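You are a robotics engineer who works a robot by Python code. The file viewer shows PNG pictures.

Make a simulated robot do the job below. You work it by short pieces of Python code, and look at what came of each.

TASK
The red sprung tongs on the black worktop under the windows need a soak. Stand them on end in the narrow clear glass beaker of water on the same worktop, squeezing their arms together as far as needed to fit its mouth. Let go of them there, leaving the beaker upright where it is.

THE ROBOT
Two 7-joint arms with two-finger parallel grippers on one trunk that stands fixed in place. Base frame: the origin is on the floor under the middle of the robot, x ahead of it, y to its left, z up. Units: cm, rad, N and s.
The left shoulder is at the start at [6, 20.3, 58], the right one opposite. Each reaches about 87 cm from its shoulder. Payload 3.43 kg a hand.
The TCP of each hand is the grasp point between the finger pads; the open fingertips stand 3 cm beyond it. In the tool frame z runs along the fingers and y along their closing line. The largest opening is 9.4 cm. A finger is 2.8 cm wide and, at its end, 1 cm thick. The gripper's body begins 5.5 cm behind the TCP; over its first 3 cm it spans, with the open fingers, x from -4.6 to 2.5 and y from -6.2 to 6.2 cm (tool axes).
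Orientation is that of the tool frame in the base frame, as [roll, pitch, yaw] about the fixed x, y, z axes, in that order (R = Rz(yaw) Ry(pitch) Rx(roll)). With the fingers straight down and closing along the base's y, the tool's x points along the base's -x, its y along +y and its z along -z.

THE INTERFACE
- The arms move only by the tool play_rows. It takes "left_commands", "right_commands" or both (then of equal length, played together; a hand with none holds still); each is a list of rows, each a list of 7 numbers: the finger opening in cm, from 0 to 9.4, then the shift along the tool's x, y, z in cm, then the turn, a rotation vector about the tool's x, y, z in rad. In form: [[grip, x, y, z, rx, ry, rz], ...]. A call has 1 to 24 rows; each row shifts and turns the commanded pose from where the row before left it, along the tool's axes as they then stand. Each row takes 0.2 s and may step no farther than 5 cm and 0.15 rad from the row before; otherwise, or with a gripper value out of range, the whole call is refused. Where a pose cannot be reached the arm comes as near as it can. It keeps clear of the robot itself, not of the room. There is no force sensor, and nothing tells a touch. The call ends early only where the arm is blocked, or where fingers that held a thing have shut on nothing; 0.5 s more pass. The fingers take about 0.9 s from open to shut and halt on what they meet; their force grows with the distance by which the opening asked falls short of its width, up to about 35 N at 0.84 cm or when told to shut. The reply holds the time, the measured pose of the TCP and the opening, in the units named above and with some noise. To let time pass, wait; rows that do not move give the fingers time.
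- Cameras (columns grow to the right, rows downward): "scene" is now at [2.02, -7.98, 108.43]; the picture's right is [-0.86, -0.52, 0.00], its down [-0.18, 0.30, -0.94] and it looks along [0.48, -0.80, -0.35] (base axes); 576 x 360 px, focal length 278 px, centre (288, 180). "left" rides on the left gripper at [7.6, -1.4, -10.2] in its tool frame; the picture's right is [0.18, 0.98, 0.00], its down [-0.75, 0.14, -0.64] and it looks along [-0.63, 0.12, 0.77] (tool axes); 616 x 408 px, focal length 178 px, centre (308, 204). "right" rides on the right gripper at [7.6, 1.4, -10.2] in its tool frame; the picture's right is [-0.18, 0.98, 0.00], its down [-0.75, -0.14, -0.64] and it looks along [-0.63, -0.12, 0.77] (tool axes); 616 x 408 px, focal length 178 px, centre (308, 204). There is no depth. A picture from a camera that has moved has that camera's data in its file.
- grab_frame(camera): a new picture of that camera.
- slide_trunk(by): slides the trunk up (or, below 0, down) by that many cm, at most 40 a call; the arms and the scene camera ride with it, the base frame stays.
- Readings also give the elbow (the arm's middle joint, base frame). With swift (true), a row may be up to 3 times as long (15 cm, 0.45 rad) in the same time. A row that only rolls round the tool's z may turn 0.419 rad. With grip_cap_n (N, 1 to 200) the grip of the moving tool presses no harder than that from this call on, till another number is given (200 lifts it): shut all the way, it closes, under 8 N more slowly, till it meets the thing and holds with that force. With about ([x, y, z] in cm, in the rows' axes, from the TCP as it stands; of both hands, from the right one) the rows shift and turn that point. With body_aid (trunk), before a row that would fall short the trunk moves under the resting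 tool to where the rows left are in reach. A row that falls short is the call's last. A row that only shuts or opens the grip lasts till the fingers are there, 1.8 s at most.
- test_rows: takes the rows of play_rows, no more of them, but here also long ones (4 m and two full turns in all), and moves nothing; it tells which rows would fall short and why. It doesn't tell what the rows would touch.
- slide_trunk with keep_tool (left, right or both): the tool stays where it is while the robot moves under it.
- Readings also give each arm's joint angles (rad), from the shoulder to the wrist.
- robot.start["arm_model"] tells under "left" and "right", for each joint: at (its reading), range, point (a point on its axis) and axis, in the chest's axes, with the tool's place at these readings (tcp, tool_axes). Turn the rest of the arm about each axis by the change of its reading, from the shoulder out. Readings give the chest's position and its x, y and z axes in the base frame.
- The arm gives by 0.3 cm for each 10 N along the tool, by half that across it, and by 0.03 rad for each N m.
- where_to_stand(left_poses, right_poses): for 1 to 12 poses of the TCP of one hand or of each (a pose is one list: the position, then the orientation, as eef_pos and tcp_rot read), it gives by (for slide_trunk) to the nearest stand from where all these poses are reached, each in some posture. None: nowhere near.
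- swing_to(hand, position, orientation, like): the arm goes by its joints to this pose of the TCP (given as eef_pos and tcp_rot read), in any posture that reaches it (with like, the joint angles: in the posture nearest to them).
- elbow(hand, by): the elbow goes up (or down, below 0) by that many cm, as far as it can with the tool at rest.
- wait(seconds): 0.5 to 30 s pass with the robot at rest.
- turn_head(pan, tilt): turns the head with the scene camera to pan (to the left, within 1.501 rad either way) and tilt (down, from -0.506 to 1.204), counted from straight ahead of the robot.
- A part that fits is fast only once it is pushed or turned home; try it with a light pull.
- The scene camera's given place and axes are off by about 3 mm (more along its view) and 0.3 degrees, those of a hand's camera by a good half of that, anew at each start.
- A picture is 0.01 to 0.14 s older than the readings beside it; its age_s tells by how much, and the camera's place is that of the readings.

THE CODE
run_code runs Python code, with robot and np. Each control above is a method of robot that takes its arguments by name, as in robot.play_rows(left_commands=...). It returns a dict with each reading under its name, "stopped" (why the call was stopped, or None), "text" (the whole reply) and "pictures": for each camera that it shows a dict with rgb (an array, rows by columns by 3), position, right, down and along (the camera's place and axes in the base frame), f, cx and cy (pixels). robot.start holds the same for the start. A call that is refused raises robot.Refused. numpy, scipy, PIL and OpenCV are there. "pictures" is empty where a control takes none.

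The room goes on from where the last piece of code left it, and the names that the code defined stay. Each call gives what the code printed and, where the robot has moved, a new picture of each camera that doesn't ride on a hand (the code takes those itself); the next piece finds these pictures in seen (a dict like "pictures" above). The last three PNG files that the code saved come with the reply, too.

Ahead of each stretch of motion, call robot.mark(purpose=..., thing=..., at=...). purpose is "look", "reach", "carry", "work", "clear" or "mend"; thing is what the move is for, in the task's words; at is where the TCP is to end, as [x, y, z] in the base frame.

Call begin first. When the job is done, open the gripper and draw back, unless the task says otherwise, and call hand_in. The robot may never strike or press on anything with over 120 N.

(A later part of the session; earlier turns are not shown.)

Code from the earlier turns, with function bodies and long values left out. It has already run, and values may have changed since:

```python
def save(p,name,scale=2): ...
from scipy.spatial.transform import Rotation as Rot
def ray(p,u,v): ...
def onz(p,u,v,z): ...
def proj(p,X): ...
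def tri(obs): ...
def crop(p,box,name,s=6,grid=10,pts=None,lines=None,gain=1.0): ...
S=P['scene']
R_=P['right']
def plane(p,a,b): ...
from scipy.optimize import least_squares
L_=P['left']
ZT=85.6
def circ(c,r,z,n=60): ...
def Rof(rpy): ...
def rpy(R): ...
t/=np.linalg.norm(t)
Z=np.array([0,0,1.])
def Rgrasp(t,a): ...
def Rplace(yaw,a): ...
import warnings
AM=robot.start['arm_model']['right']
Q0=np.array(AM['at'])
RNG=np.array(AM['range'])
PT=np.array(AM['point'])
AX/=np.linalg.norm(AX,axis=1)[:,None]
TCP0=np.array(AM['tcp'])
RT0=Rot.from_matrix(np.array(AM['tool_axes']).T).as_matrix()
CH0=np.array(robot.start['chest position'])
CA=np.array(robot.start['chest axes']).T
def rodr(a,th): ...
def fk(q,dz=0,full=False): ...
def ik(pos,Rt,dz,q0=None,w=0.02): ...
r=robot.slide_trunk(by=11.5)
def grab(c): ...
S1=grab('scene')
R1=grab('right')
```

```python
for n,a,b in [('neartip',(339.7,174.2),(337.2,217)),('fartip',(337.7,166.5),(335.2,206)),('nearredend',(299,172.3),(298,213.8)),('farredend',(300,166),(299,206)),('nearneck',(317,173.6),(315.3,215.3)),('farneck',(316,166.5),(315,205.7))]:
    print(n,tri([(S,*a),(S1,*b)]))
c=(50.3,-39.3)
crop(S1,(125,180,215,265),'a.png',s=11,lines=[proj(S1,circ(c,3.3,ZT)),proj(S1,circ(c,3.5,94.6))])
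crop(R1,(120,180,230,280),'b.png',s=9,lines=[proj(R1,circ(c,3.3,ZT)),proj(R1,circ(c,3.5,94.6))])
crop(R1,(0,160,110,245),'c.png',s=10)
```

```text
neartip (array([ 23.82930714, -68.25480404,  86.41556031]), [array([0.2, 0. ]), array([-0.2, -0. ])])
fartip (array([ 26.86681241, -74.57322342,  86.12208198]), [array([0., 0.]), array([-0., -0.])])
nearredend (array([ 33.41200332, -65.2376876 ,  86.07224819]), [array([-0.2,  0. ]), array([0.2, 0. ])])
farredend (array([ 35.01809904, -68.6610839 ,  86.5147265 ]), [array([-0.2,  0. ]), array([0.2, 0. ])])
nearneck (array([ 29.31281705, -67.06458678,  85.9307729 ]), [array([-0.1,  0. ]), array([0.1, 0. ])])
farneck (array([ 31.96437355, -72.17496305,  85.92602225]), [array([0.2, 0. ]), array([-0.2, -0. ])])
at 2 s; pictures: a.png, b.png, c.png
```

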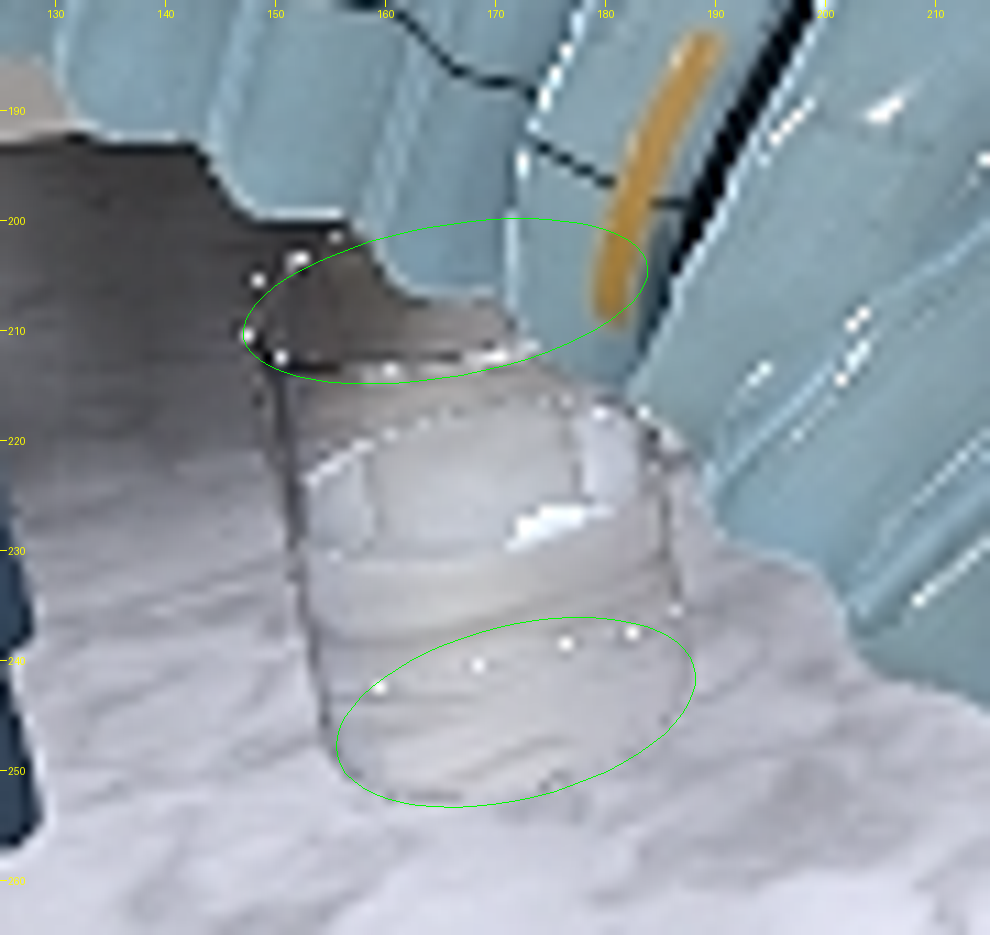

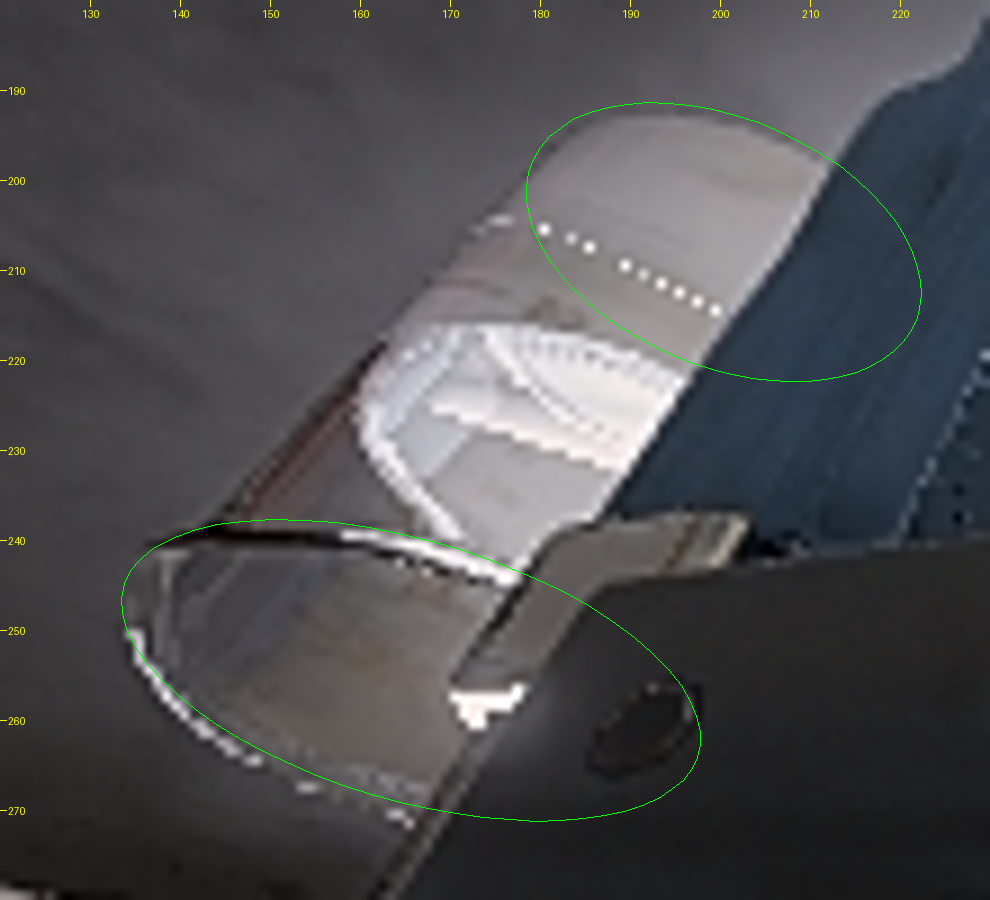

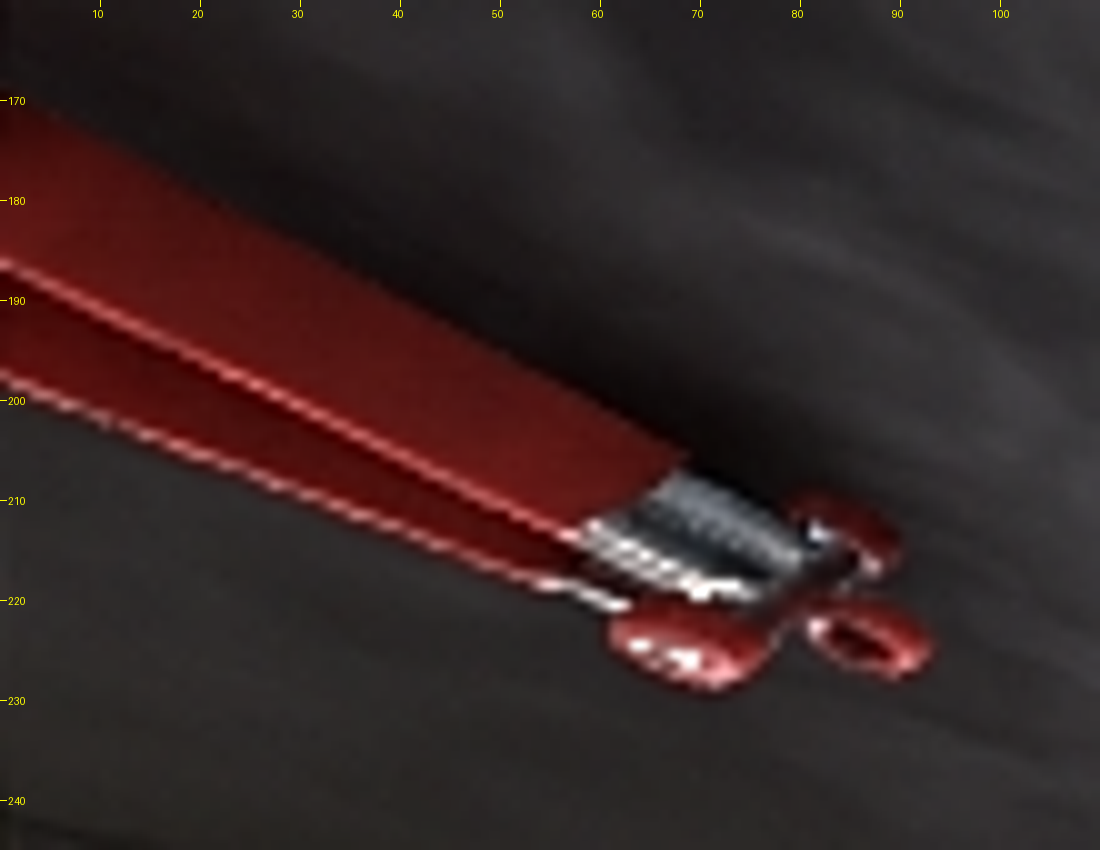

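```python
print('cap',tri([(S,236.7,162.3),(R1,69.5,225)]))
print('redstart top',tri([(S,243.7,165.4),(R1,57.5,213.5)]))
print('redstart bot',tri([(S,243.7,172),(R1,69,205.5)]))
crop(R1,(0,235,165,315),'a.png',s=7);crop(S,(185,125,345,160),'b.png',s=7);crop(S1,(235,155,345,190),'c.png',s=7)
obs=[(S,60,231),(S,180,218),(S,270,209),(S,400,195.5),(S,570,177.5),(R_,0,156),(R_,192,227),(L_,0,281.5),(L_,130,316)]
```

```text
cap (array([ 47.99208622, -59.12026528,  87.98285985]), [array([ 0.1, -0.2]), array([ 0.4, -0.2])])
redstart top (array([ 45.92808755, -59.34636794,  87.46652154]), [array([ 0.1, -0.3]), array([ 0.7, -0.3])])
redstart bot (array([ 45.75759433, -59.01628832,  85.85642917]), [array([ 0.1, -0.3]), array([ 0.8, -0.3])])
at 2 s; pictures: a.png, b.png, c.png
```

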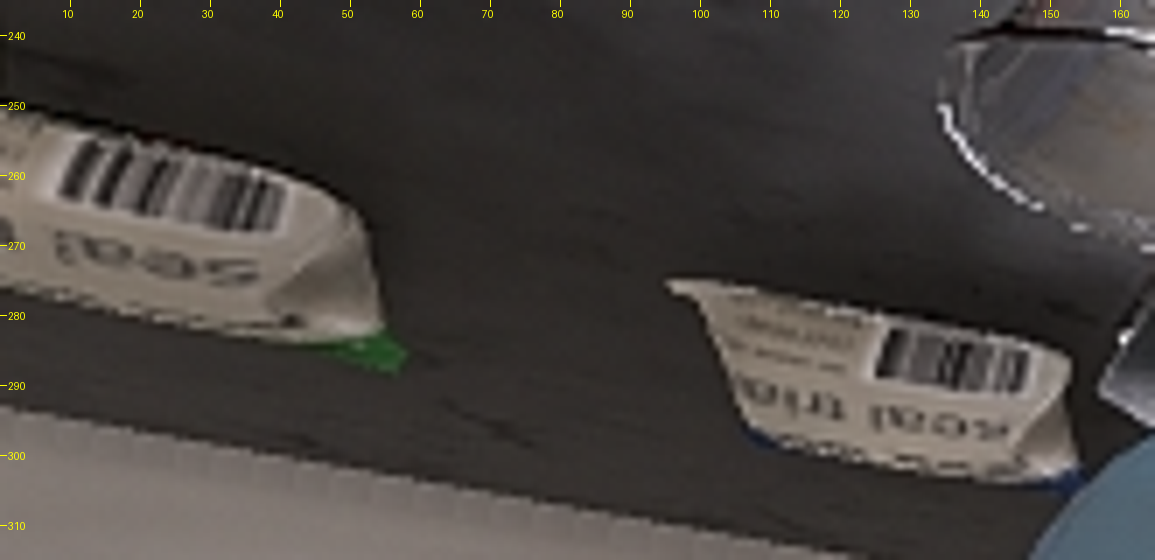

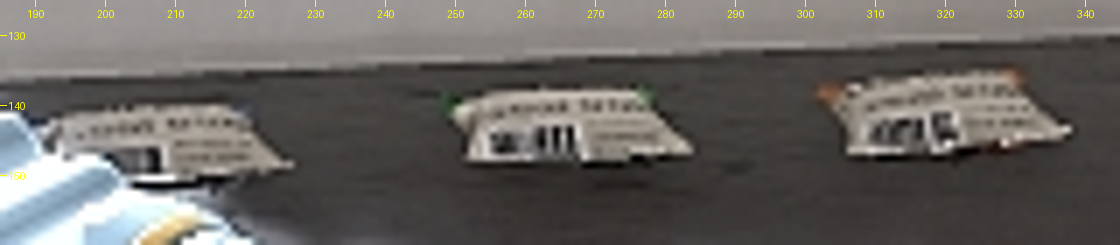

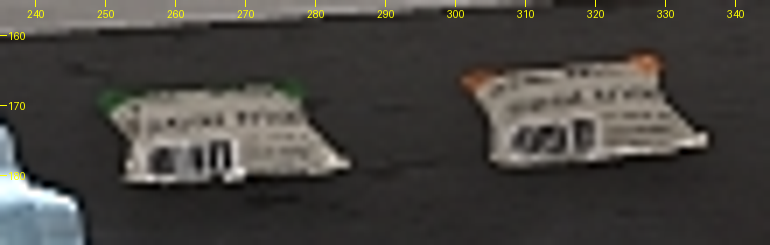

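```python
from scipy.spatial.transform import Slerp
ZT=85.2
H=np.array([48,-59.2,86.6]);TIP=(onz(S1,337.2,217,86.6)+onz(S1,335.2,206,86.6))/2
t=(TIP-H);print(TIP,np.linalg.norm(t));t/=np.linalg.norm(t);print(t)
last=r
def cur(r=None):
    r=r or last; return np.array(r['right_eef_pos']),Rof(r['right_tcp_rot'])
def rows_from(poses,p0,R0):
    rows=[]
    for p,R,g in poses:
        rows.append([float(g)]+list(map(float,R0.T@(p-p0)))+list(map(float,Rot.from_matrix(R0.T@R).as_rotvec())));p0,R0=p,R
    return rows
def slerp(Ra,Rb,s): return Ra@Rot.from_rotvec(s*Rot.from_matrix(Ra.T@Rb).as_rotvec()).as_matrix()
def ease(n,k=0.6):
    s=np.arange(1,n+1)/n; return (1-k)*s+k*(3*s**2-2*s**3)
NE=np.array([0.7071,-0.7071,0])
def clear_top(J):
    m=1e9
    for a,b in [(J[1],J[3]),(J[3],J[4]),(J[4],J[5])]:
        for s in np.linspace(0,1,20):
            X=a+(b-a)*s; m=min(m,np.hypot(max(0,53-X@NE),max(0,X[2]-ZT)))
    return m
def simpath(poses,q):
    for p,R,g in poses:
        q,e1,e2=ik(p,R,11.5,q,w=0.3);J=fk(q,11.5,True)[2]
        print(np.round(p,1),np.round(q,2),round(e1,2),'elb',np.round(J[3]),'clr',round(clear_top(J),1))
    return q
G=H+t*12.5;G[2]=88.9
side=np.cross(t,-Z);print(side)
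Rg=rodr(t,np.radians(7))@Rgrasp(t,0)
Rpre=rodr(t,np.radians(20))@Rgrasp(t,0)
Ppre=G+[0,0,6]-side*1.2
p0,R0=cur()
poses=[(p0+(Ppre-p0)*s,slerp(R0,Rpre,s),9.4+(7.0-9.4)*s) for s in ease(13)]
q=simpath(poses,np.array(last['right_joint angles']))
poses2=[(Ppre+(G-Ppre)*s,slerp(Rpre,Rg,s),7) for s in ease(5)]
q=simpath(poses2,q)
rows=rows_from(poses+poses2,p0,R0)
print(robot.test_rows(right_commands=rows)['text'])
```

```text
[ 25.08919801 -70.78672202  86.6       ] 25.67405256530756
[-0.89237186 -0.45130086  0.        ]
[ 0.45130086 -0.89237186  0.        ]
[ 42.2 -22.   97. ] [-0.12  0.19  0.36  1.1  -0.43  2.    0.3 ] 0.0 elb [ 16. -29. 101.] clr 25.8
[ 41.8 -24.6  96.8] [-0.08  0.16  0.34  1.12 -0.44  1.99  0.21] 0.0 elb [ 15. -30. 101.] clr 26.0
[ 41.4 -27.8  96.7] [-0.03  0.12  0.31  1.14 -0.46  1.97  0.09] 0.0 elb [ 14. -31. 102.] clr 26.3
[ 40.9 -31.5  96.5] [ 0.03  0.08  0.27  1.15 -0.49  1.95 -0.06] 0.0 elb [ 12. -31. 102.] clr 26.6
[ 40.3 -35.6  96.3] [ 0.08  0.05  0.22  1.16 -0.51  1.91 -0.21] 0.0 elb [ 11. -32. 102.] clr 26.8
[ 39.7 -39.8  96.1] [ 0.14  0.03  0.17  1.15 -0.53  1.87 -0.38] 0.0 elb [ 11. -32. 102.] clr 27.0
[ 39.1 -44.2  95.9] [ 0.21  0.03  0.12  1.12 -0.54  1.83 -0.55] 0.0 elb [ 10. -33. 101.] clr 26.9
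[ 38.5 -48.5  95.7] [ 0.27  0.03  0.06  1.08 -0.54  1.77 -0.71] 0.0 elb [ 11. -33. 101.] clr 26.5
[ 37.9 -52.5  95.5] [ 0.33  0.05  0.01  1.02 -0.52  1.73 -0.86] 0.0 elb [ 11. -34. 101.] clr 25.7
[ 37.4 -56.2  95.3] [ 0.4   0.08 -0.03  0.96 -0.49  1.69 -1.  ] 0.0 elb [ 12. -34. 100.] clr 24.7
[ 36.9 -59.4  95.1] [ 0.46  0.12 -0.06  0.88 -0.45  1.66 -1.12] 0.0 elb [ 13. -35. 100.] clr 23.5
[ 36.6 -62.   95. ] [ 0.52  0.16 -0.08  0.81 -0.42  1.64 -1.22] 0.0 elb [ 14. -36.  99.] clr 22.2
[ 36.3 -63.8  94.9] [ 0.57  0.19 -0.09  0.74 -0.39  1.64 -1.29] 0.0 elb [ 14. -37.  99.] clr 21.0
[ 36.4 -63.9  94. ] [ 0.58  0.22 -0.09  0.73 -0.37  1.66 -1.3 ] 0.0 elb [ 15. -37.  98.] clr 20.3
[ 36.5 -64.2  92.7] [ 0.61  0.25 -0.09  0.7  -0.33  1.7  -1.31] 0.0 elb [ 16. -38.  97.] clr 19.1
[ 36.6 -64.4  91.1] [ 0.64  0.3  -0.09  0.66 -0.3   1.74 -1.32] 0.0 elb [ 17. -39.  97.] clr 17.5
[ 36.8 -64.7  89.8] [ 0.66  0.34 -0.09  0.63 -0.28  1.78 -1.34] 0.0 elb [ 17. -40.  96.] clr 16.0
[ 36.8 -64.8  88.9] [ 0.68  0.37 -0.09  0.6  -0.26  1.81 -1.35] 0.0 elb [ 18. -40.  95.] clr 15.0
every row is in reach
at 2 s; pictures: scene
```

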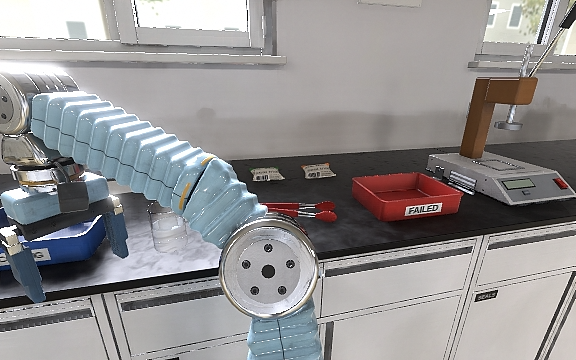

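```python
robot.mark(purpose="reach",thing="red sprung tongs",at=[float(x) for x in G])
last=robot.play_rows(right_commands=rows_from(poses,p0,R0));print(last['text'])
print(Ppre,rpy(Rpre))
S2=grab('scene');R2=grab('right')
save(R2,'a.png');crop(S2,(120,100,360,270),'b.png',s=5,grid=20)
```

```text
clock: 5.7
left_eef_pos: [42.52, 20.06, 97.05]
left_tcp_rot: [3.139, -0.001, -3.14]
left_width: 9.39
left_joint angles: [-0.38, 0.204, 0.063, 1.084, -0.36, 1.986, 0.319]
left_elbow: [15.68, 27.49, 101.81]
right_eef_pos: [36.32, -63.79, 95.18]
right_tcp_rot: [-2.79, -0.002, -2.673]
right_width: 7.08
right_joint angles: [0.543, 0.195, -0.127, 0.721, -0.374, 1.653, -1.3]
right_elbow: [14.7, -37.1, 98.45]
right joints allow a turn about the tool's z of: [4.363, -1.745]
trunk travel left (down, up): [-25.0, 0.0]
chest position: [0.05, -0.08, 69.41]
chest axes: [[1.0, 0.0, -0.0018], [0.0, 1.0, 0.001], [0.0018, -0.001, 1.0]]
head pan, tilt: [-1.028, 0.356]
[ 36.30379074 -63.77041453  94.9       ] [-2.79252680e+00 -2.22044605e-16 -2.67337009e+00]
at 6 s; pictures: scene, a.png, b.png
```

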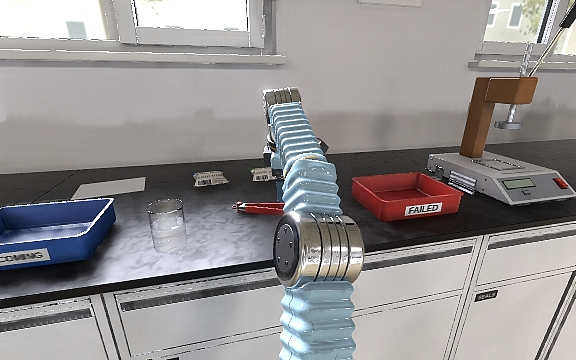

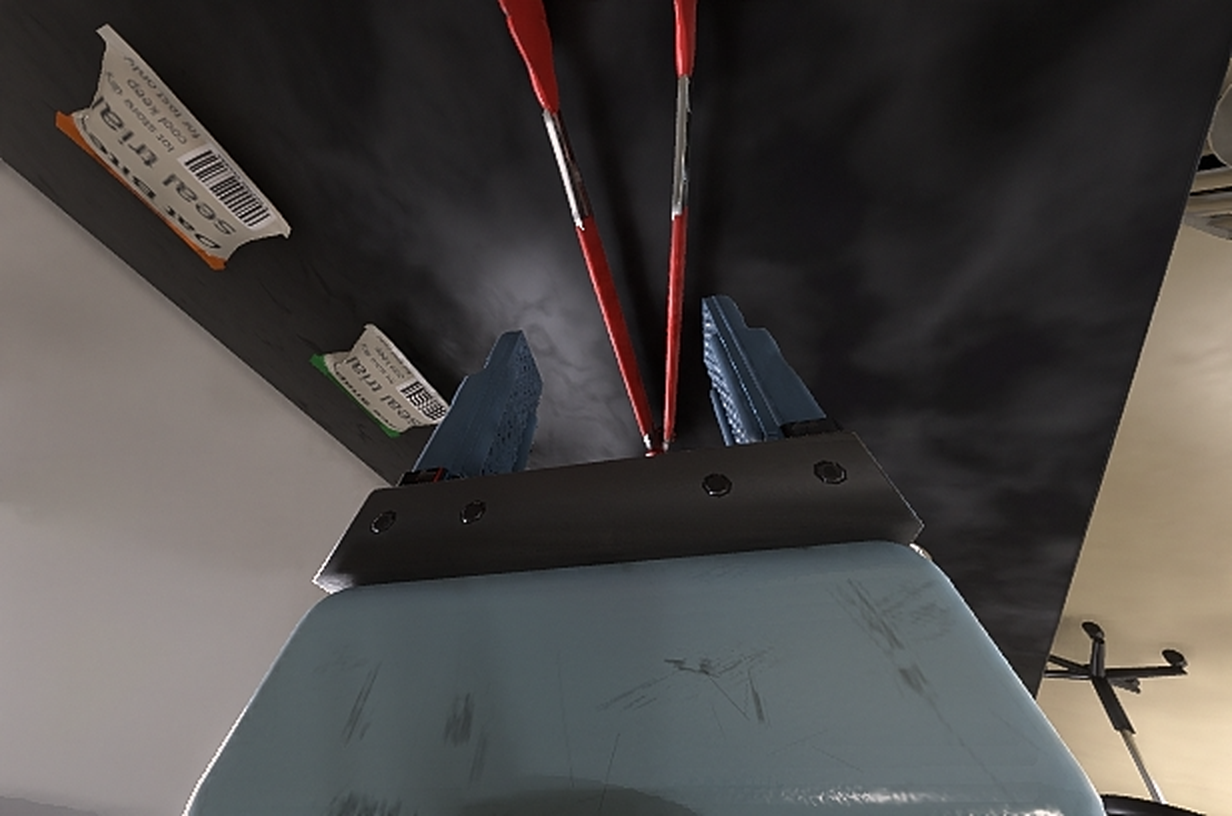

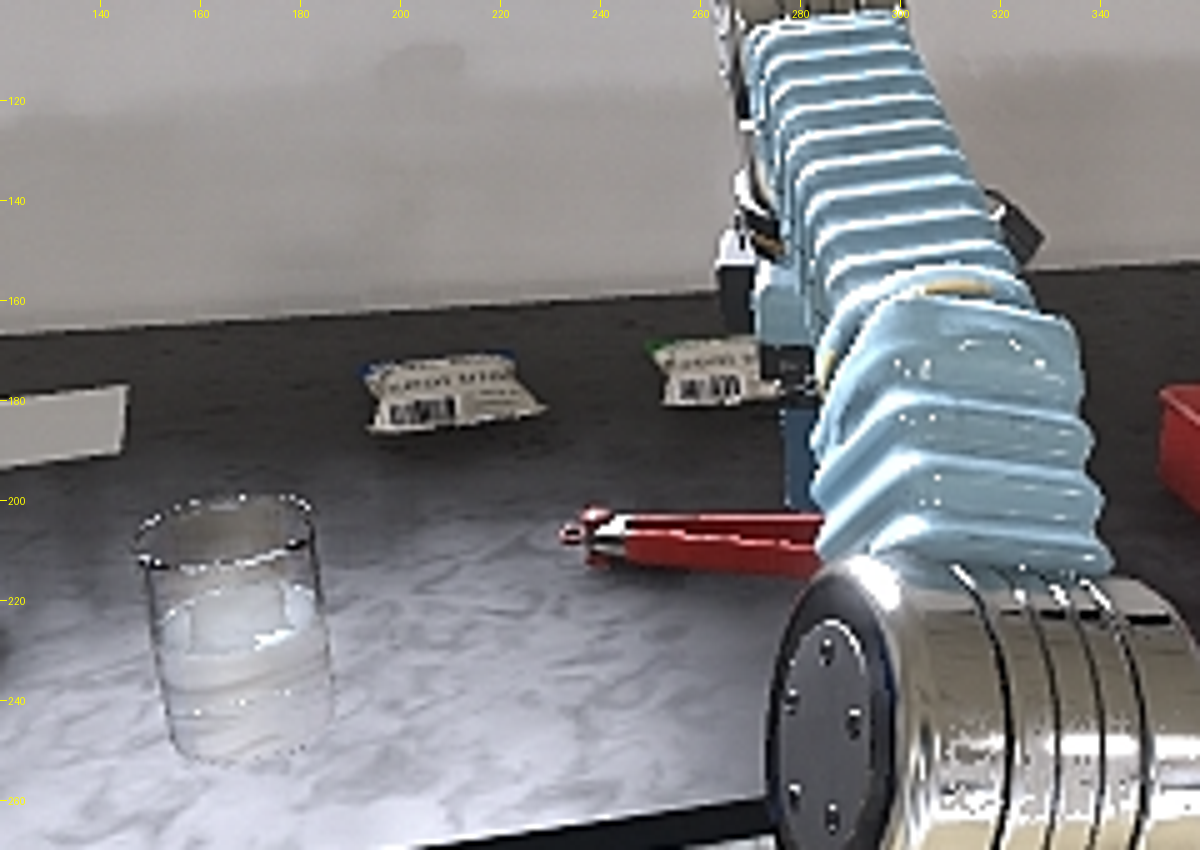

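```python
crop(R2,(240,0,380,130),'a.png',s=8);crop(R2,(280,170,380,240),'b.png',s=10);crop(S2,(135,188,200,262),'c.png',s=13,grid=5)
print('nearred',tri([(S,299,172.3),(S1,298,213.8),(R2,339.5,108)]))
print('farred',tri([(S,300,166),(S1,299,206),(R2,292,111)]))
print('nearneck',tri([(S,317,173.6),(S1,315.3,215.3),(R2,342,38)]))
print('farneck',tri([(S,316,166.5),(S1,315,205.7),(R2,275.5,55)]))
print('cap',tri([(S,236.7,162.3),(R1,69.5,225),(S2,239,202.8),(R2,328,227.5)]))
obs=[(S,60,231),(S,180,218),(S,270,209),(S,400,195.5),(R_,0,156),(R_,192,227),(L_,0,281.5),(L_,130,316),(R2,610,30),(R2,519,342),(S2,205,269),(S2,272,259.5)]
for z in [84.5,85,85.3,85.6,86]:
    X=np.array([onz(p,u,v,z) for p,u,v in obs])
    c=X.mean(0);u_,s_,vt=np.linalg.svd(X[:,:2]-c[:2]); print(z,s_,vt[0],np.round((X[:,:2]-c[:2])@vt[1],2),c[:2]@vt[1])
```

```text
nearred (array([ 33.0914811 , -64.75995042,  86.29907272]), [array([-0. , -0.1]), array([0.4, 0.2]), array([-0.2,  1.3])])
farred (array([ 35.215145 , -69.2293042,  86.2529442]), [array([0.2, 0.3]), array([ 0.6, -0.1]), array([0.2, 2.2])])
nearneck (array([ 28.7930665 , -66.32796109,  86.31365211]), [array([ 0.6, -0.3]), array([0.7, 0.3]), array([-0. ,  5.8])])
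farneck (array([ 31.4726484 , -71.5713482 ,  86.22416668]), [array([ 1. , -0.2]), array([0.5, 0.2]), array([1.1, 5.5])])
cap (array([ 48.45134292, -59.85608762,  87.62571763]), [array([0.7, 0.2]), array([1.9, 0.7]), array([0.8, 0.3]), array([0.2, 1.7])])
84.5 [84.60942982  3.39536089] [-0.72779119 -0.6857988 ] [ 0.5  -0.1  -0.32 -0.92  0.37  0.57 -1.88 -0.97  0.69  2.21  0.04 -0.18] -54.58110750387369
85 [83.38598514  1.52235736] [-0.72002828 -0.69394472] [-0.44 -0.05 -0.02  0.26 -0.33 -0.38  1.02  0.32  0.15 -0.78  0.09  0.17] 53.800230769676325
85.3 [82.66898961  1.07082677] [-0.71499096 -0.69913369] [-0.4  -0.15 -0.23 -0.15 -0.3  -0.27  0.51 -0.06  0.64  0.07  0.17  0.15] 53.33014182693757
85.6 [81.96576203  1.77536194] [-0.70964487 -0.70455955] [-0.36 -0.24 -0.44 -0.57 -0.26 -0.15  0.03 -0.42  1.12  0.92  0.25  0.13] 52.85852573118536
86 [81.0510371   3.25946658] [-0.70199916 -0.71217777] [-0.3  -0.37 -0.74 -1.14 -0.21  0.01 -0.6  -0.89  1.74  2.04  0.35  0.09] 52.22674488252726
at 6 s; pictures: a.png, b.png, c.png
```

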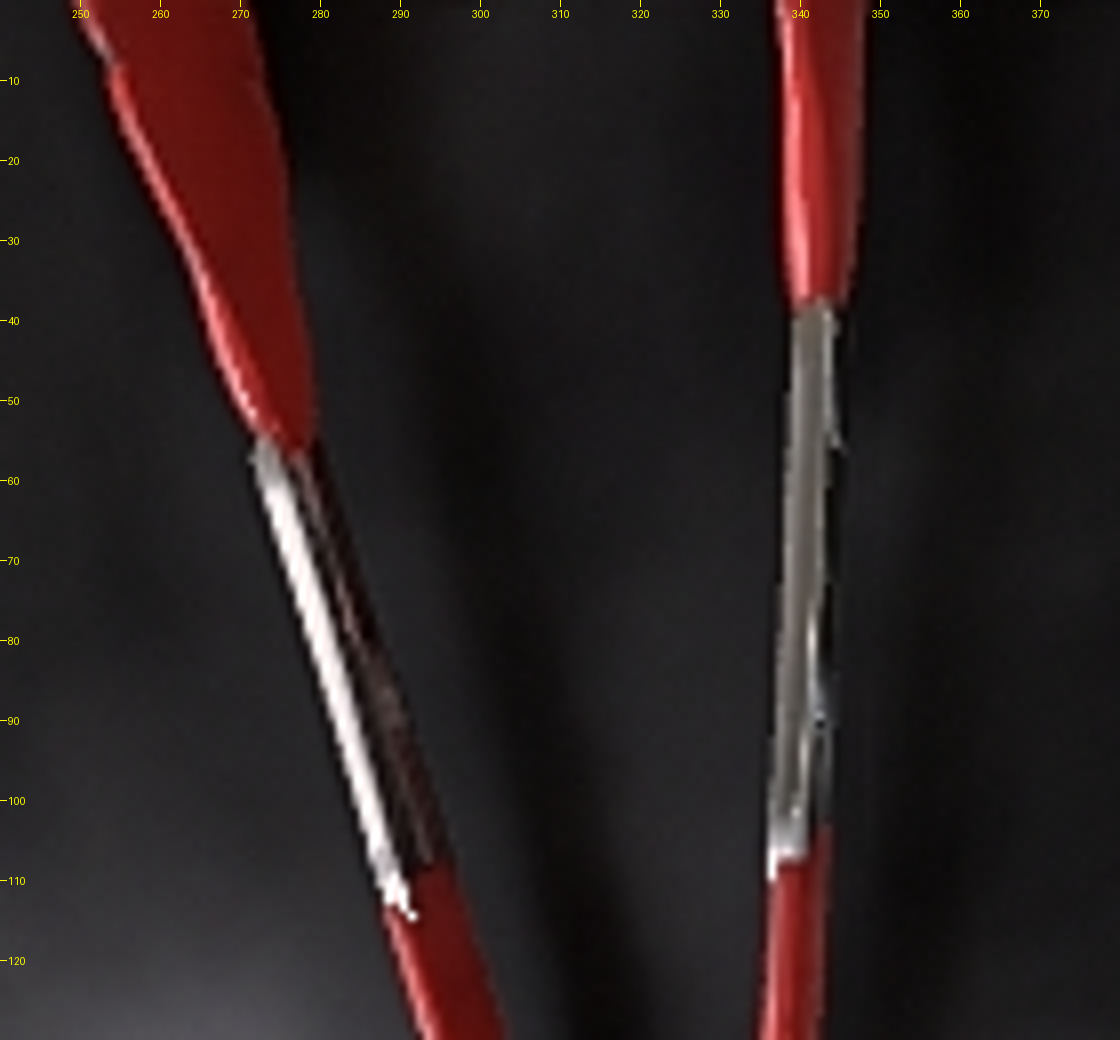

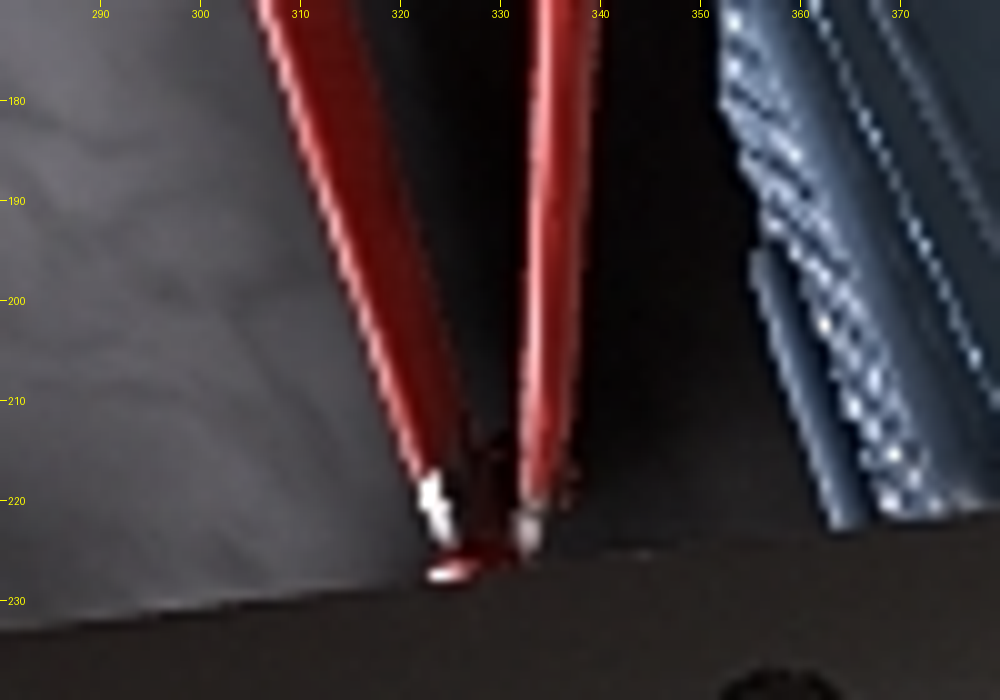

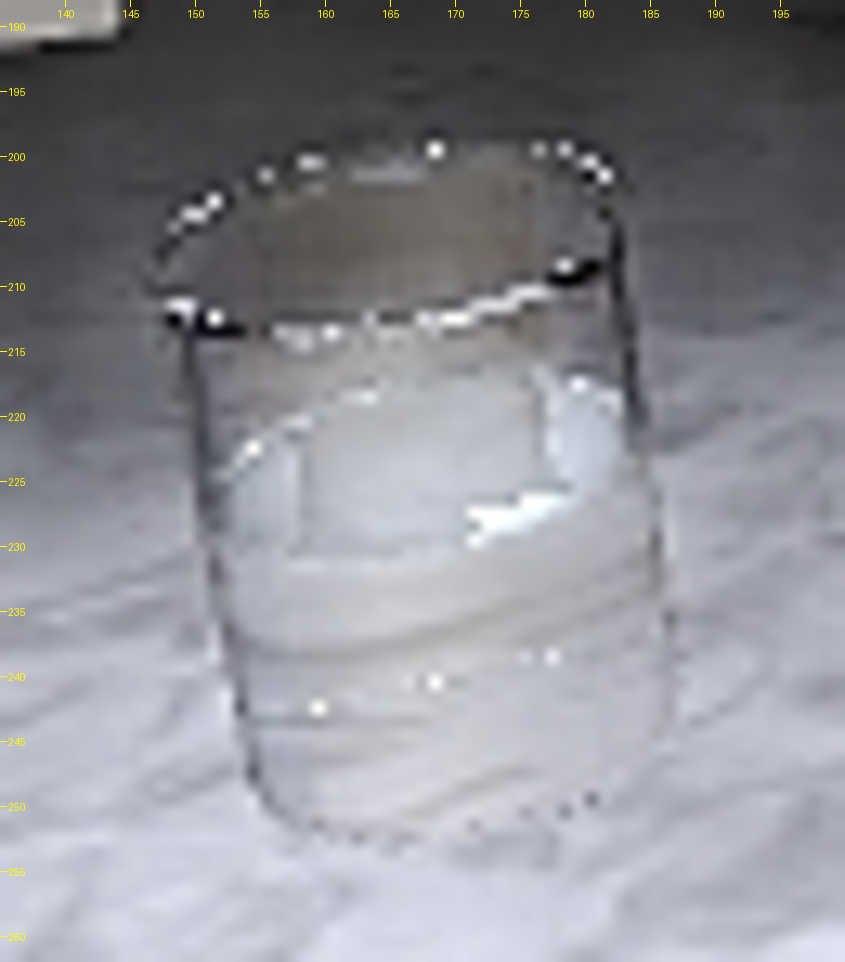

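```python
ZT=85.1
zc=86.4
near=np.array([onz(R2,u,v,zc) for u,v in [(342.5,2),(342,38),(340,107),(338.7,128),(336.7,172),(335,215)]])
far=np.array([onz(R2,u,v,zc) for u,v in [(260.5,2),(275.5,55),(292,111),(297.5,128),(311,172),(323.5,215)]])
print(near,far,sep='\n')
def line(X):
    c=X.mean(0);v=np.linalg.svd(X-c)[2][0];return c,v*np.sign(v@t)
c1,v1=line(near[1:]);c2,v2=line(far[1:])
s=np.linalg.solve(np.array([v1[:2],-v2[:2]]).T,(c2-c1)[:2]);A=c1+s[0]*v1
t2=(v1+v2);t2/=np.linalg.norm(t2);print(A,t2,np.degrees(np.arccos(v1@v2)))
redend=(near[2]+far[2])/2;print(redend,(redend-A)@t2, (np.array([48.2,-59.5,zc])-A)@t2)
TIP=(onz(S1,337.2,217,zc)+onz(S1,335.2,206,zc))/2; RE=(onz(S1,298,213.8,zc)+onz(S1,299,206,zc))/2;print(TIP,(TIP-RE)@t2,(TIP-A)@t2)
```

```text
[[ 26.81411109 -67.12044288  86.4       ]
 [ 28.48729392 -66.44011645  86.4       ]
 [ 32.85700191 -64.76778527  86.4       ]
 [ 34.64974255 -64.15592554  86.4       ]
 [ 39.44637242 -62.42738088  86.4       ]
 [ 46.31653677 -59.9117097   86.4       ]]
[[ 28.34269078 -73.27891956  86.4       ]
 [ 31.08650112 -71.63980952  86.4       ]
 [ 34.95472897 -69.24485138  86.4       ]
 [ 36.38937568 -68.28926837  86.4       ]
 [ 41.00504567 -65.33440004  86.4       ]
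 [ 47.37644083 -61.38949193  86.4       ]]
[ 54.29357915 -56.99968319  86.4       ] [-0.89770367 -0.44059974 -0.        ] 12.225228657948435
[ 33.90586544 -67.00631833  86.4       ] 22.711046138516224 6.571867263836762
[ 25.22738702 -71.16360004  86.4       ] 9.97413972562721 32.33344526668236
at 6 s; pictures: none, as the robot has not moved
```

```python
t=t2.copy();side=np.cross(t,-Z)
PG=redend-3.5*t
Rg=rodr(t,np.radians(7))@Rgrasp(t,0)
G=PG-2.25*Rg[:,2]
print(G)
rr=[robot.grab_frame(camera='right') for i in range(6)]
print(rr[0].keys());print([x['pictures']['right']['position'] for x in rr])
p0,R0=cur();print(p0+R0@[7.6,1.4,-10.2])
G1=G+[0,0,0.35]
poses=[(p0+(G1-p0)*s,slerp(R0,Rg,s),7.0-0.5*s) for s in ease(6)]
print(robot.test_rows(right_commands=rows_from(poses,p0,R0))['text'])
simpath(poses,np.array(last['right_joint angles']))
```

```text
[ 36.92701317 -65.21806349  88.63322884]
dict_keys(['stopped', 'text', 'taken', 'pictures'])
[array([ 27.27, -62.88, 104.41]), array([ 27.27, -62.88, 104.41]), array([ 27.27, -62.88, 104.41]), array([ 27.27, -62.88, 104.41]), array([ 27.27, -62.88, 104.41]), array([ 27.27, -62.88, 104.41])]
[ 27.37538489 -62.90735213 104.28905007]
every row is in reach
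[ 36.4 -63.9  94.5] [ 0.55  0.22 -0.13  0.71 -0.36  1.67 -1.3 ] 0.0 elb [ 15. -37.  98.] clr 20.4
[ 36.5 -64.2  93.4] [ 0.58  0.25 -0.13  0.68 -0.33  1.69 -1.31] 0.0 elb [ 16. -38.  98.] clr 19.3
[ 36.6 -64.5  92.1] [ 0.61  0.29 -0.13  0.65 -0.3   1.73 -1.33] 0.0 elb [ 17. -39.  97.] clr 17.9
[ 36.8 -64.8  90.8] [ 0.63  0.33 -0.13  0.61 -0.28  1.77 -1.34] 0.0 elb [ 17. -39.  96.] clr 16.5
[ 36.9 -65.1  89.7] [ 0.66  0.37 -0.13  0.57 -0.25  1.81 -1.35] 0.0 elb [ 18. -40.  95.] clr 15.1
[ 36.9 -65.2  89. ] [ 0.67  0.4  -0.13  0.54 -0.24  1.83 -1.35] 0.0 elb [ 19. -41.  94.] clr 14.2
at 6 s; pictures: scene
```

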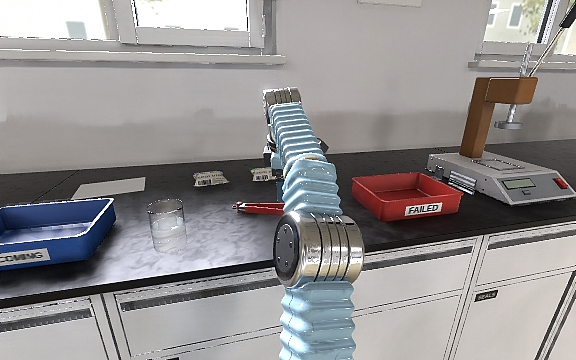

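```python
robot.mark(purpose="reach",thing="red sprung tongs",at=[float(x) for x in G])
last=robot.play_rows(right_commands=rows_from(poses,p0,R0));print(last['text'])
print(G1,rpy(Rg))
R3=grab('right');save(R3,'a.png')
ln=[proj(R3,np.array([c1-v1*12,c1+v1*10])),proj(R3,np.array([c2-v2*12,c2+v2*10]))]
crop(R3,(220,60,420,250),'b.png',s=5,lines=ln,pts=[proj(R3,PG)])
```

```text
clock: 7.4
left_eef_pos: [42.53, 20.05, 97.05]
left_tcp_rot: [3.141, -0.001, -3.14]
left_width: 9.39
left_joint angles: [-0.38, 0.202, 0.063, 1.084, -0.36, 1.986, 0.318]
left_elbow: [15.69, 27.76, 101.82]
right_eef_pos: [36.75, -65.24, 89.17]
right_tcp_rot: [-3.021, 0.003, -2.688]
right_width: 6.52
right_joint angles: [0.672, 0.389, -0.136, 0.538, -0.232, 1.84, -1.358]
right_elbow: [18.85, -40.79, 94.38]
right joints allow a turn about the tool's z of: [4.538, -1.745]
trunk travel left (down, up): [-25.0, 0.0]
chest position: [0.06, -0.09, 69.41]
chest axes: [[1.0, 0.0, -0.002], [0.0, 1.0, 0.0012], [0.002, -0.0012, 1.0]]
head pan, tilt: [-1.028, 0.356]
[ 36.92701317 -65.21806349  88.98322884] [-3.01941961  0.         -2.68532601]
at 7 s; pictures: scene, a.png, b.png
```

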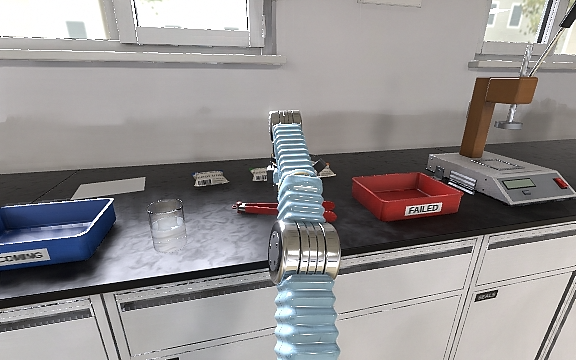

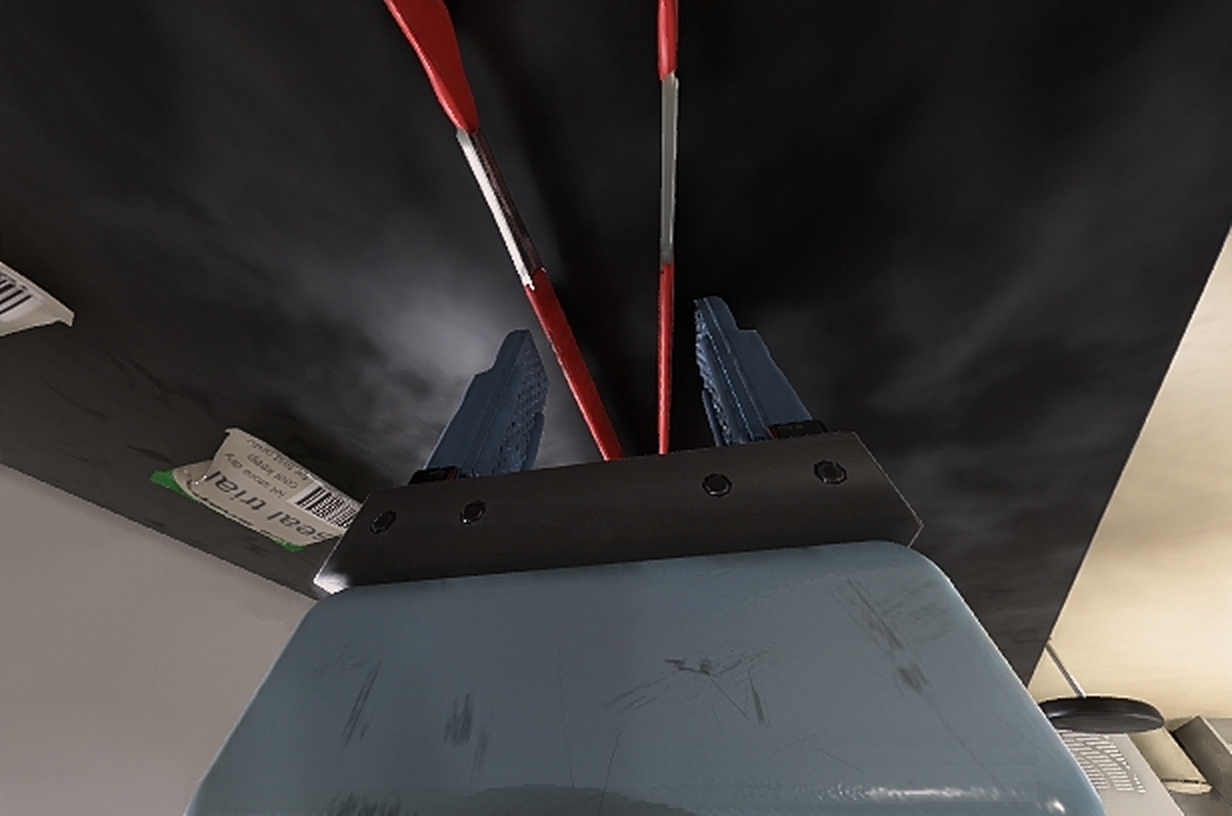

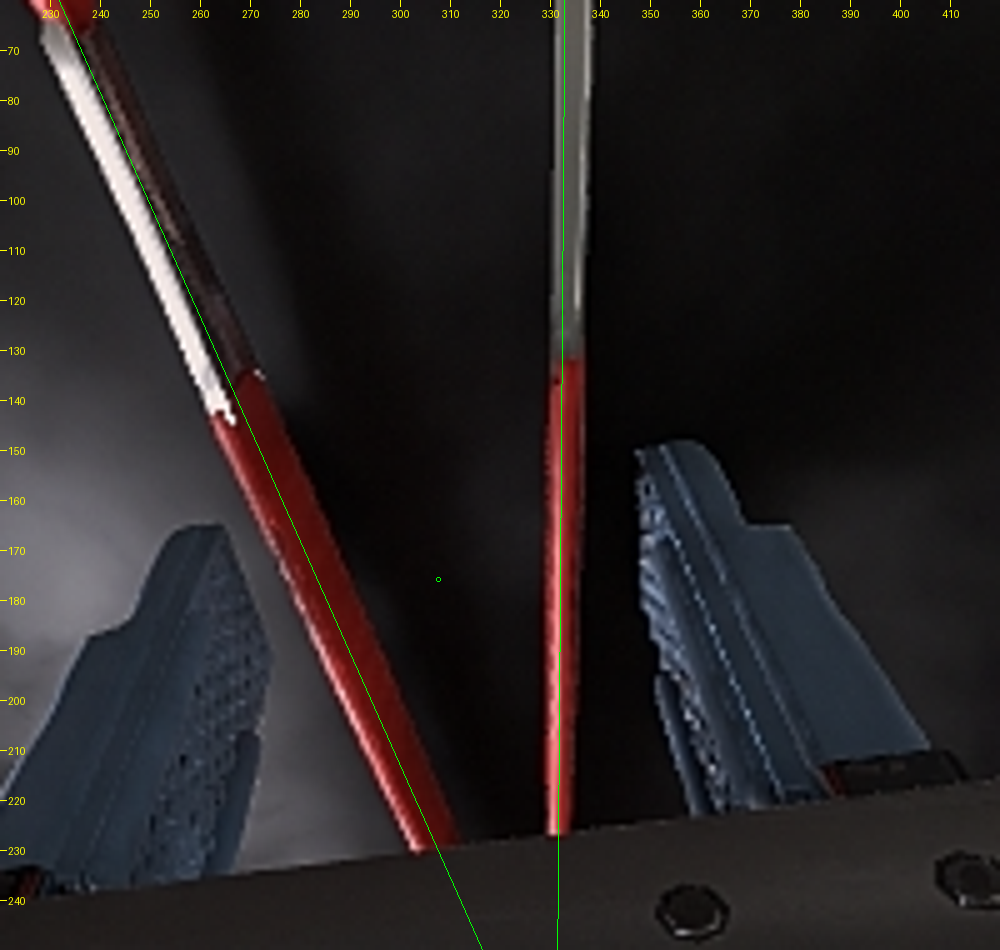

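```python
print(tri([(R2,340,107),(R3,333.5,131)]));print(tri([(R2,292,111),(R3,267.5,139)]))
print(tri([(R2,342,38),(R3,334,37)]));print(tri([(R2,275.5,55),(R3,233.5,64)]))
for z in [84.6,85,85.4]:
    print(z,[round(onz(p,u,v,z)@NE,2) for p,u,v in [(R2,610,30),(R2,519,342),(R3,615,116),(R3,514.5,340)]])
print(fk(np.array(last['right_joint angles']),11.5)[0])
```

```text
(array([ 32.80465241, -64.74222726,  86.6713535 ]), [array([-0.2,  0.3]), array([ 0.2, -0.5])])
(array([ 34.70521136, -69.04266676,  86.94530635]), [array([ 0.1, -0.1]), array([-0.1,  0.2])])
(array([ 28.4576832 , -66.36748729,  86.77844256]), [array([-0. , -0.1]), array([0. , 0.1])])
(array([ 31.1030743 , -71.70599258,  86.27722954]), [array([-0.1, -0.2]), array([0.1, 0.2])])
84.6 [np.float64(53.38), np.float64(53.35), np.float64(53.01), np.float64(53.19)]
85 [np.float64(53.59), np.float64(53.56), np.float64(53.4), np.float64(53.57)]
85.4 [np.float64(53.8), np.float64(53.77), np.float64(53.79), np.float64(53.95)]
[ 36.49556464 -65.14424668  89.3305406 ]
at 7 s; pictures: none, as the robot has not moved
```

```python
p0,R0=cur()
robot.mark(purpose="work",thing="red sprung tongs (squeeze their arms together)",at=[float(x) for x in p0+[0,0,-0.5]])
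poses=[(p0+[0,0,-0.3],R0,5.8),(p0+[0,0,-0.5],R0,5.0),(p0+[0,0,-0.5],R0,4.0),(p0+[0,0,-0.5],R0,3.0),(p0+[0,0,-0.5],R0,2.0),(p0+[0,0,-0.5],R0,0)]
last=robot.play_rows(right_commands=rows_from(poses,p0,R0),grip_cap_n=18);print(last['text'])
R4=grab('right');save(R4,'a.png');S4=grab('scene');crop(S4,(220,170,360,240),'b.png',s=8)
```

```text
clock: 13.1
left_eef_pos: [42.53, 20.05, 97.06]
left_tcp_rot: [3.139, -0.001, -3.14]
left_width: 9.39
left_joint angles: [-0.38, 0.202, 0.063, 1.084, -0.36, 1.986, 0.318]
left_elbow: [15.81, 27.78, 101.67]
right_eef_pos: [36.75, -65.29, 88.62]
right_tcp_rot: [-3.02, 0.0, -2.685]
right_width: 1.09
right_joint angles: [0.668, 0.363, -0.138, 0.606, -0.232, 1.794, -1.347]
right_elbow: [17.86, -40.38, 94.82]
right joints allow a turn about the tool's z of: [4.538, -1.745]
trunk travel left (down, up): [-25.0, 0.0]
chest position: [0.06, -0.1, 69.41]
chest axes: [[1.0, 0.0, -0.002], [0.0, 1.0, 0.0012], [0.002, -0.0012, 1.0]]
head pan, tilt: [-1.028, 0.356]
at 13 s; pictures: scene, a.png, b.png
```

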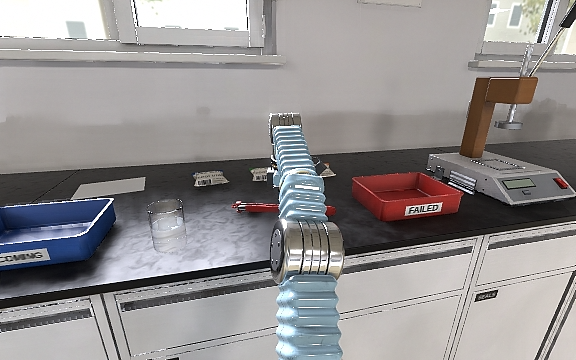

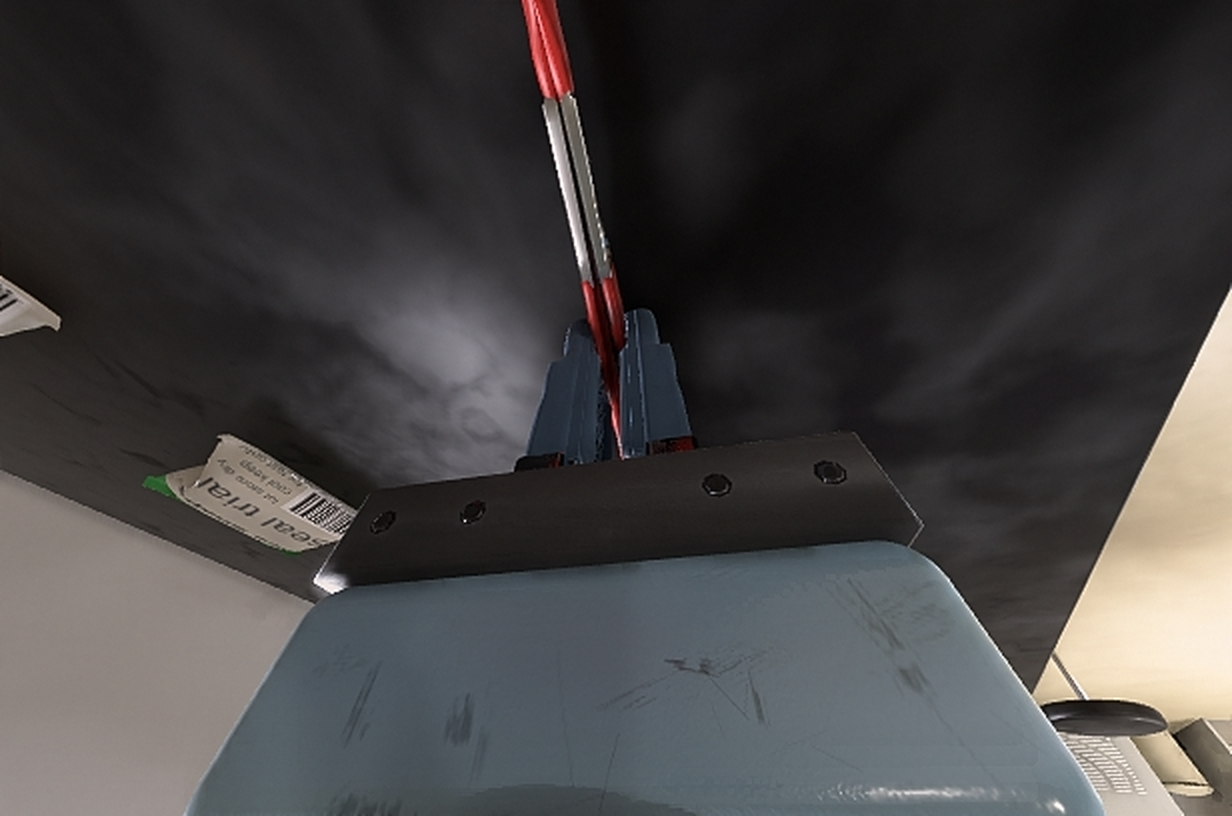

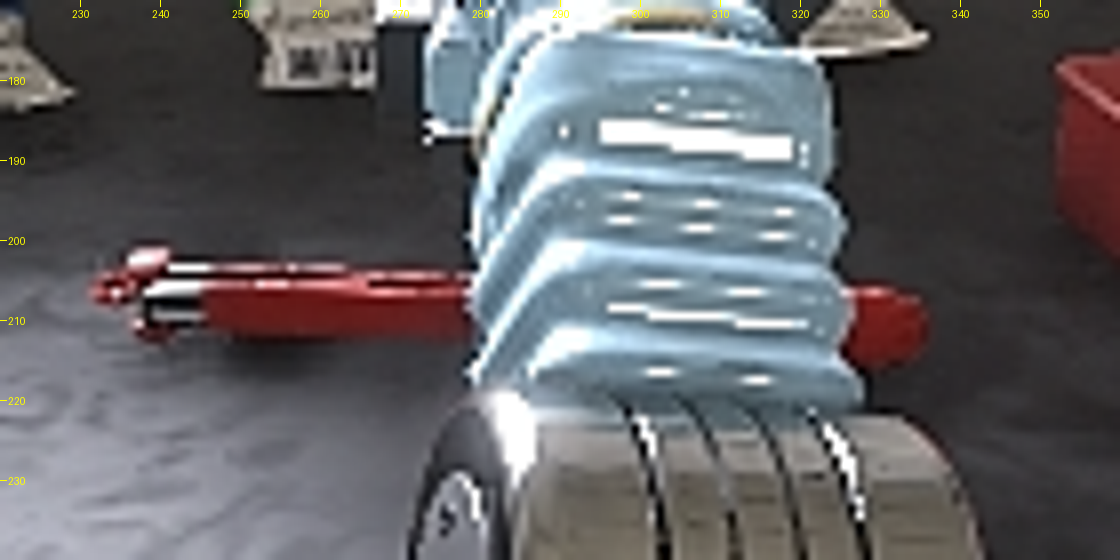

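```python
pG,RG=cur()
tip_w=onz(S4,336.2,210.7,86.6);tip_t=RG.T@(tip_w-pG);print('tip in tool',tip_t)
print('redend in tool',RG.T@(onz(R4,299.5,140,86.7)-pG),'neck',RG.T@(onz(R4,279.5,48,86.7)-pG))
rimobs=[(S2,[(147,210),(149.5,204.5),(151.5,203.5),(155.5,201.5),(159,200.5),(168.5,199),(176.5,199.3),(180.5,200.6),(182,202),(182.8,205),(179,209),(174,211.3),(169.5,212.6),(160.5,213.8),(152,213.3),(148.5,212)]),
        (R1,[(134.5,250.5),(138.5,257.5),(144,262.5),(148,264.5),(154,267.5),(164,270.5),(150,239.3),(160,239.5),(170,241.5),(177,244)]),
        (R_,[(25,387.5),(45,390.5),(70,392),(95,392.5),(40,383),(70,384),(100,386)])]
silobs=[(S2,[(149.2,216),(150.3,226),(152,236),(153.8,247),(183.2,210),(184.6,221),(186,230),(187,239)]),(R1,[(146,236),(160,220.5),(170,208.5),(180,197)]),(R_,[(40,352),(60,331),(90,297),(110,274)])]
def res(x):
    out=[]
    for p,L in rimobs:
        C=proj(p,circ(x[:2],x[2],x[3],1500))
        out+=[np.min(np.linalg.norm(C-np.array(u),axis=1)) for u in L]
    for p,L in silobs:
        for u in L:
            d=ray(p,*u)[:2];d/=np.linalg.norm(d);o=x[:2]-p['position'][:2]
            out.append((abs(d[0]*o[1]-d[1]*o[0])-x[4])*6)
    return out
f=least_squares(res,[50.3,-39.3,3.5,94.6,3.3]);print(f.x,np.round(f.fun,1));B=f.x
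print([np.round(np.linalg.norm(onz(S2,u,v,85.2)[:2]-B[:2]),2) for u,v in [(158,251.5),(165,253),(172,252.5),(180,250)]])
```

```text
tip in tool [12.96368074  0.16956457  2.01430515]
redend in tool [3.20156129 0.15727613 1.91506292] neck [7.99645034 0.17725618 1.91262145]
[ 50.51310795 -39.38749798   3.53294427  94.66638278   3.35616853] [ 0.9  0.5  0.3  0.6  0.5  0.3  0.3  0.1  0.3  0.2  0.   0.1  0.1  0.4
  0.5  0.6  0.6  0.   0.5  0.2  0.4  0.1  0.1  0.5  0.7  0.6  0.8  0.4
  0.3  0.1  0.1  0.1  0.1 -0.9 -0.   0.3  0.7 -0.1 -0.3 -0.2 -0.6 -0.5
 -0.5 -0.1  0.2  0.6  0.3  0.4  0.7]
[np.float64(3.01), np.float64(2.77), np.float64(2.78), np.float64(2.94)]
at 13 s; pictures: none, as the robot has not moved
```

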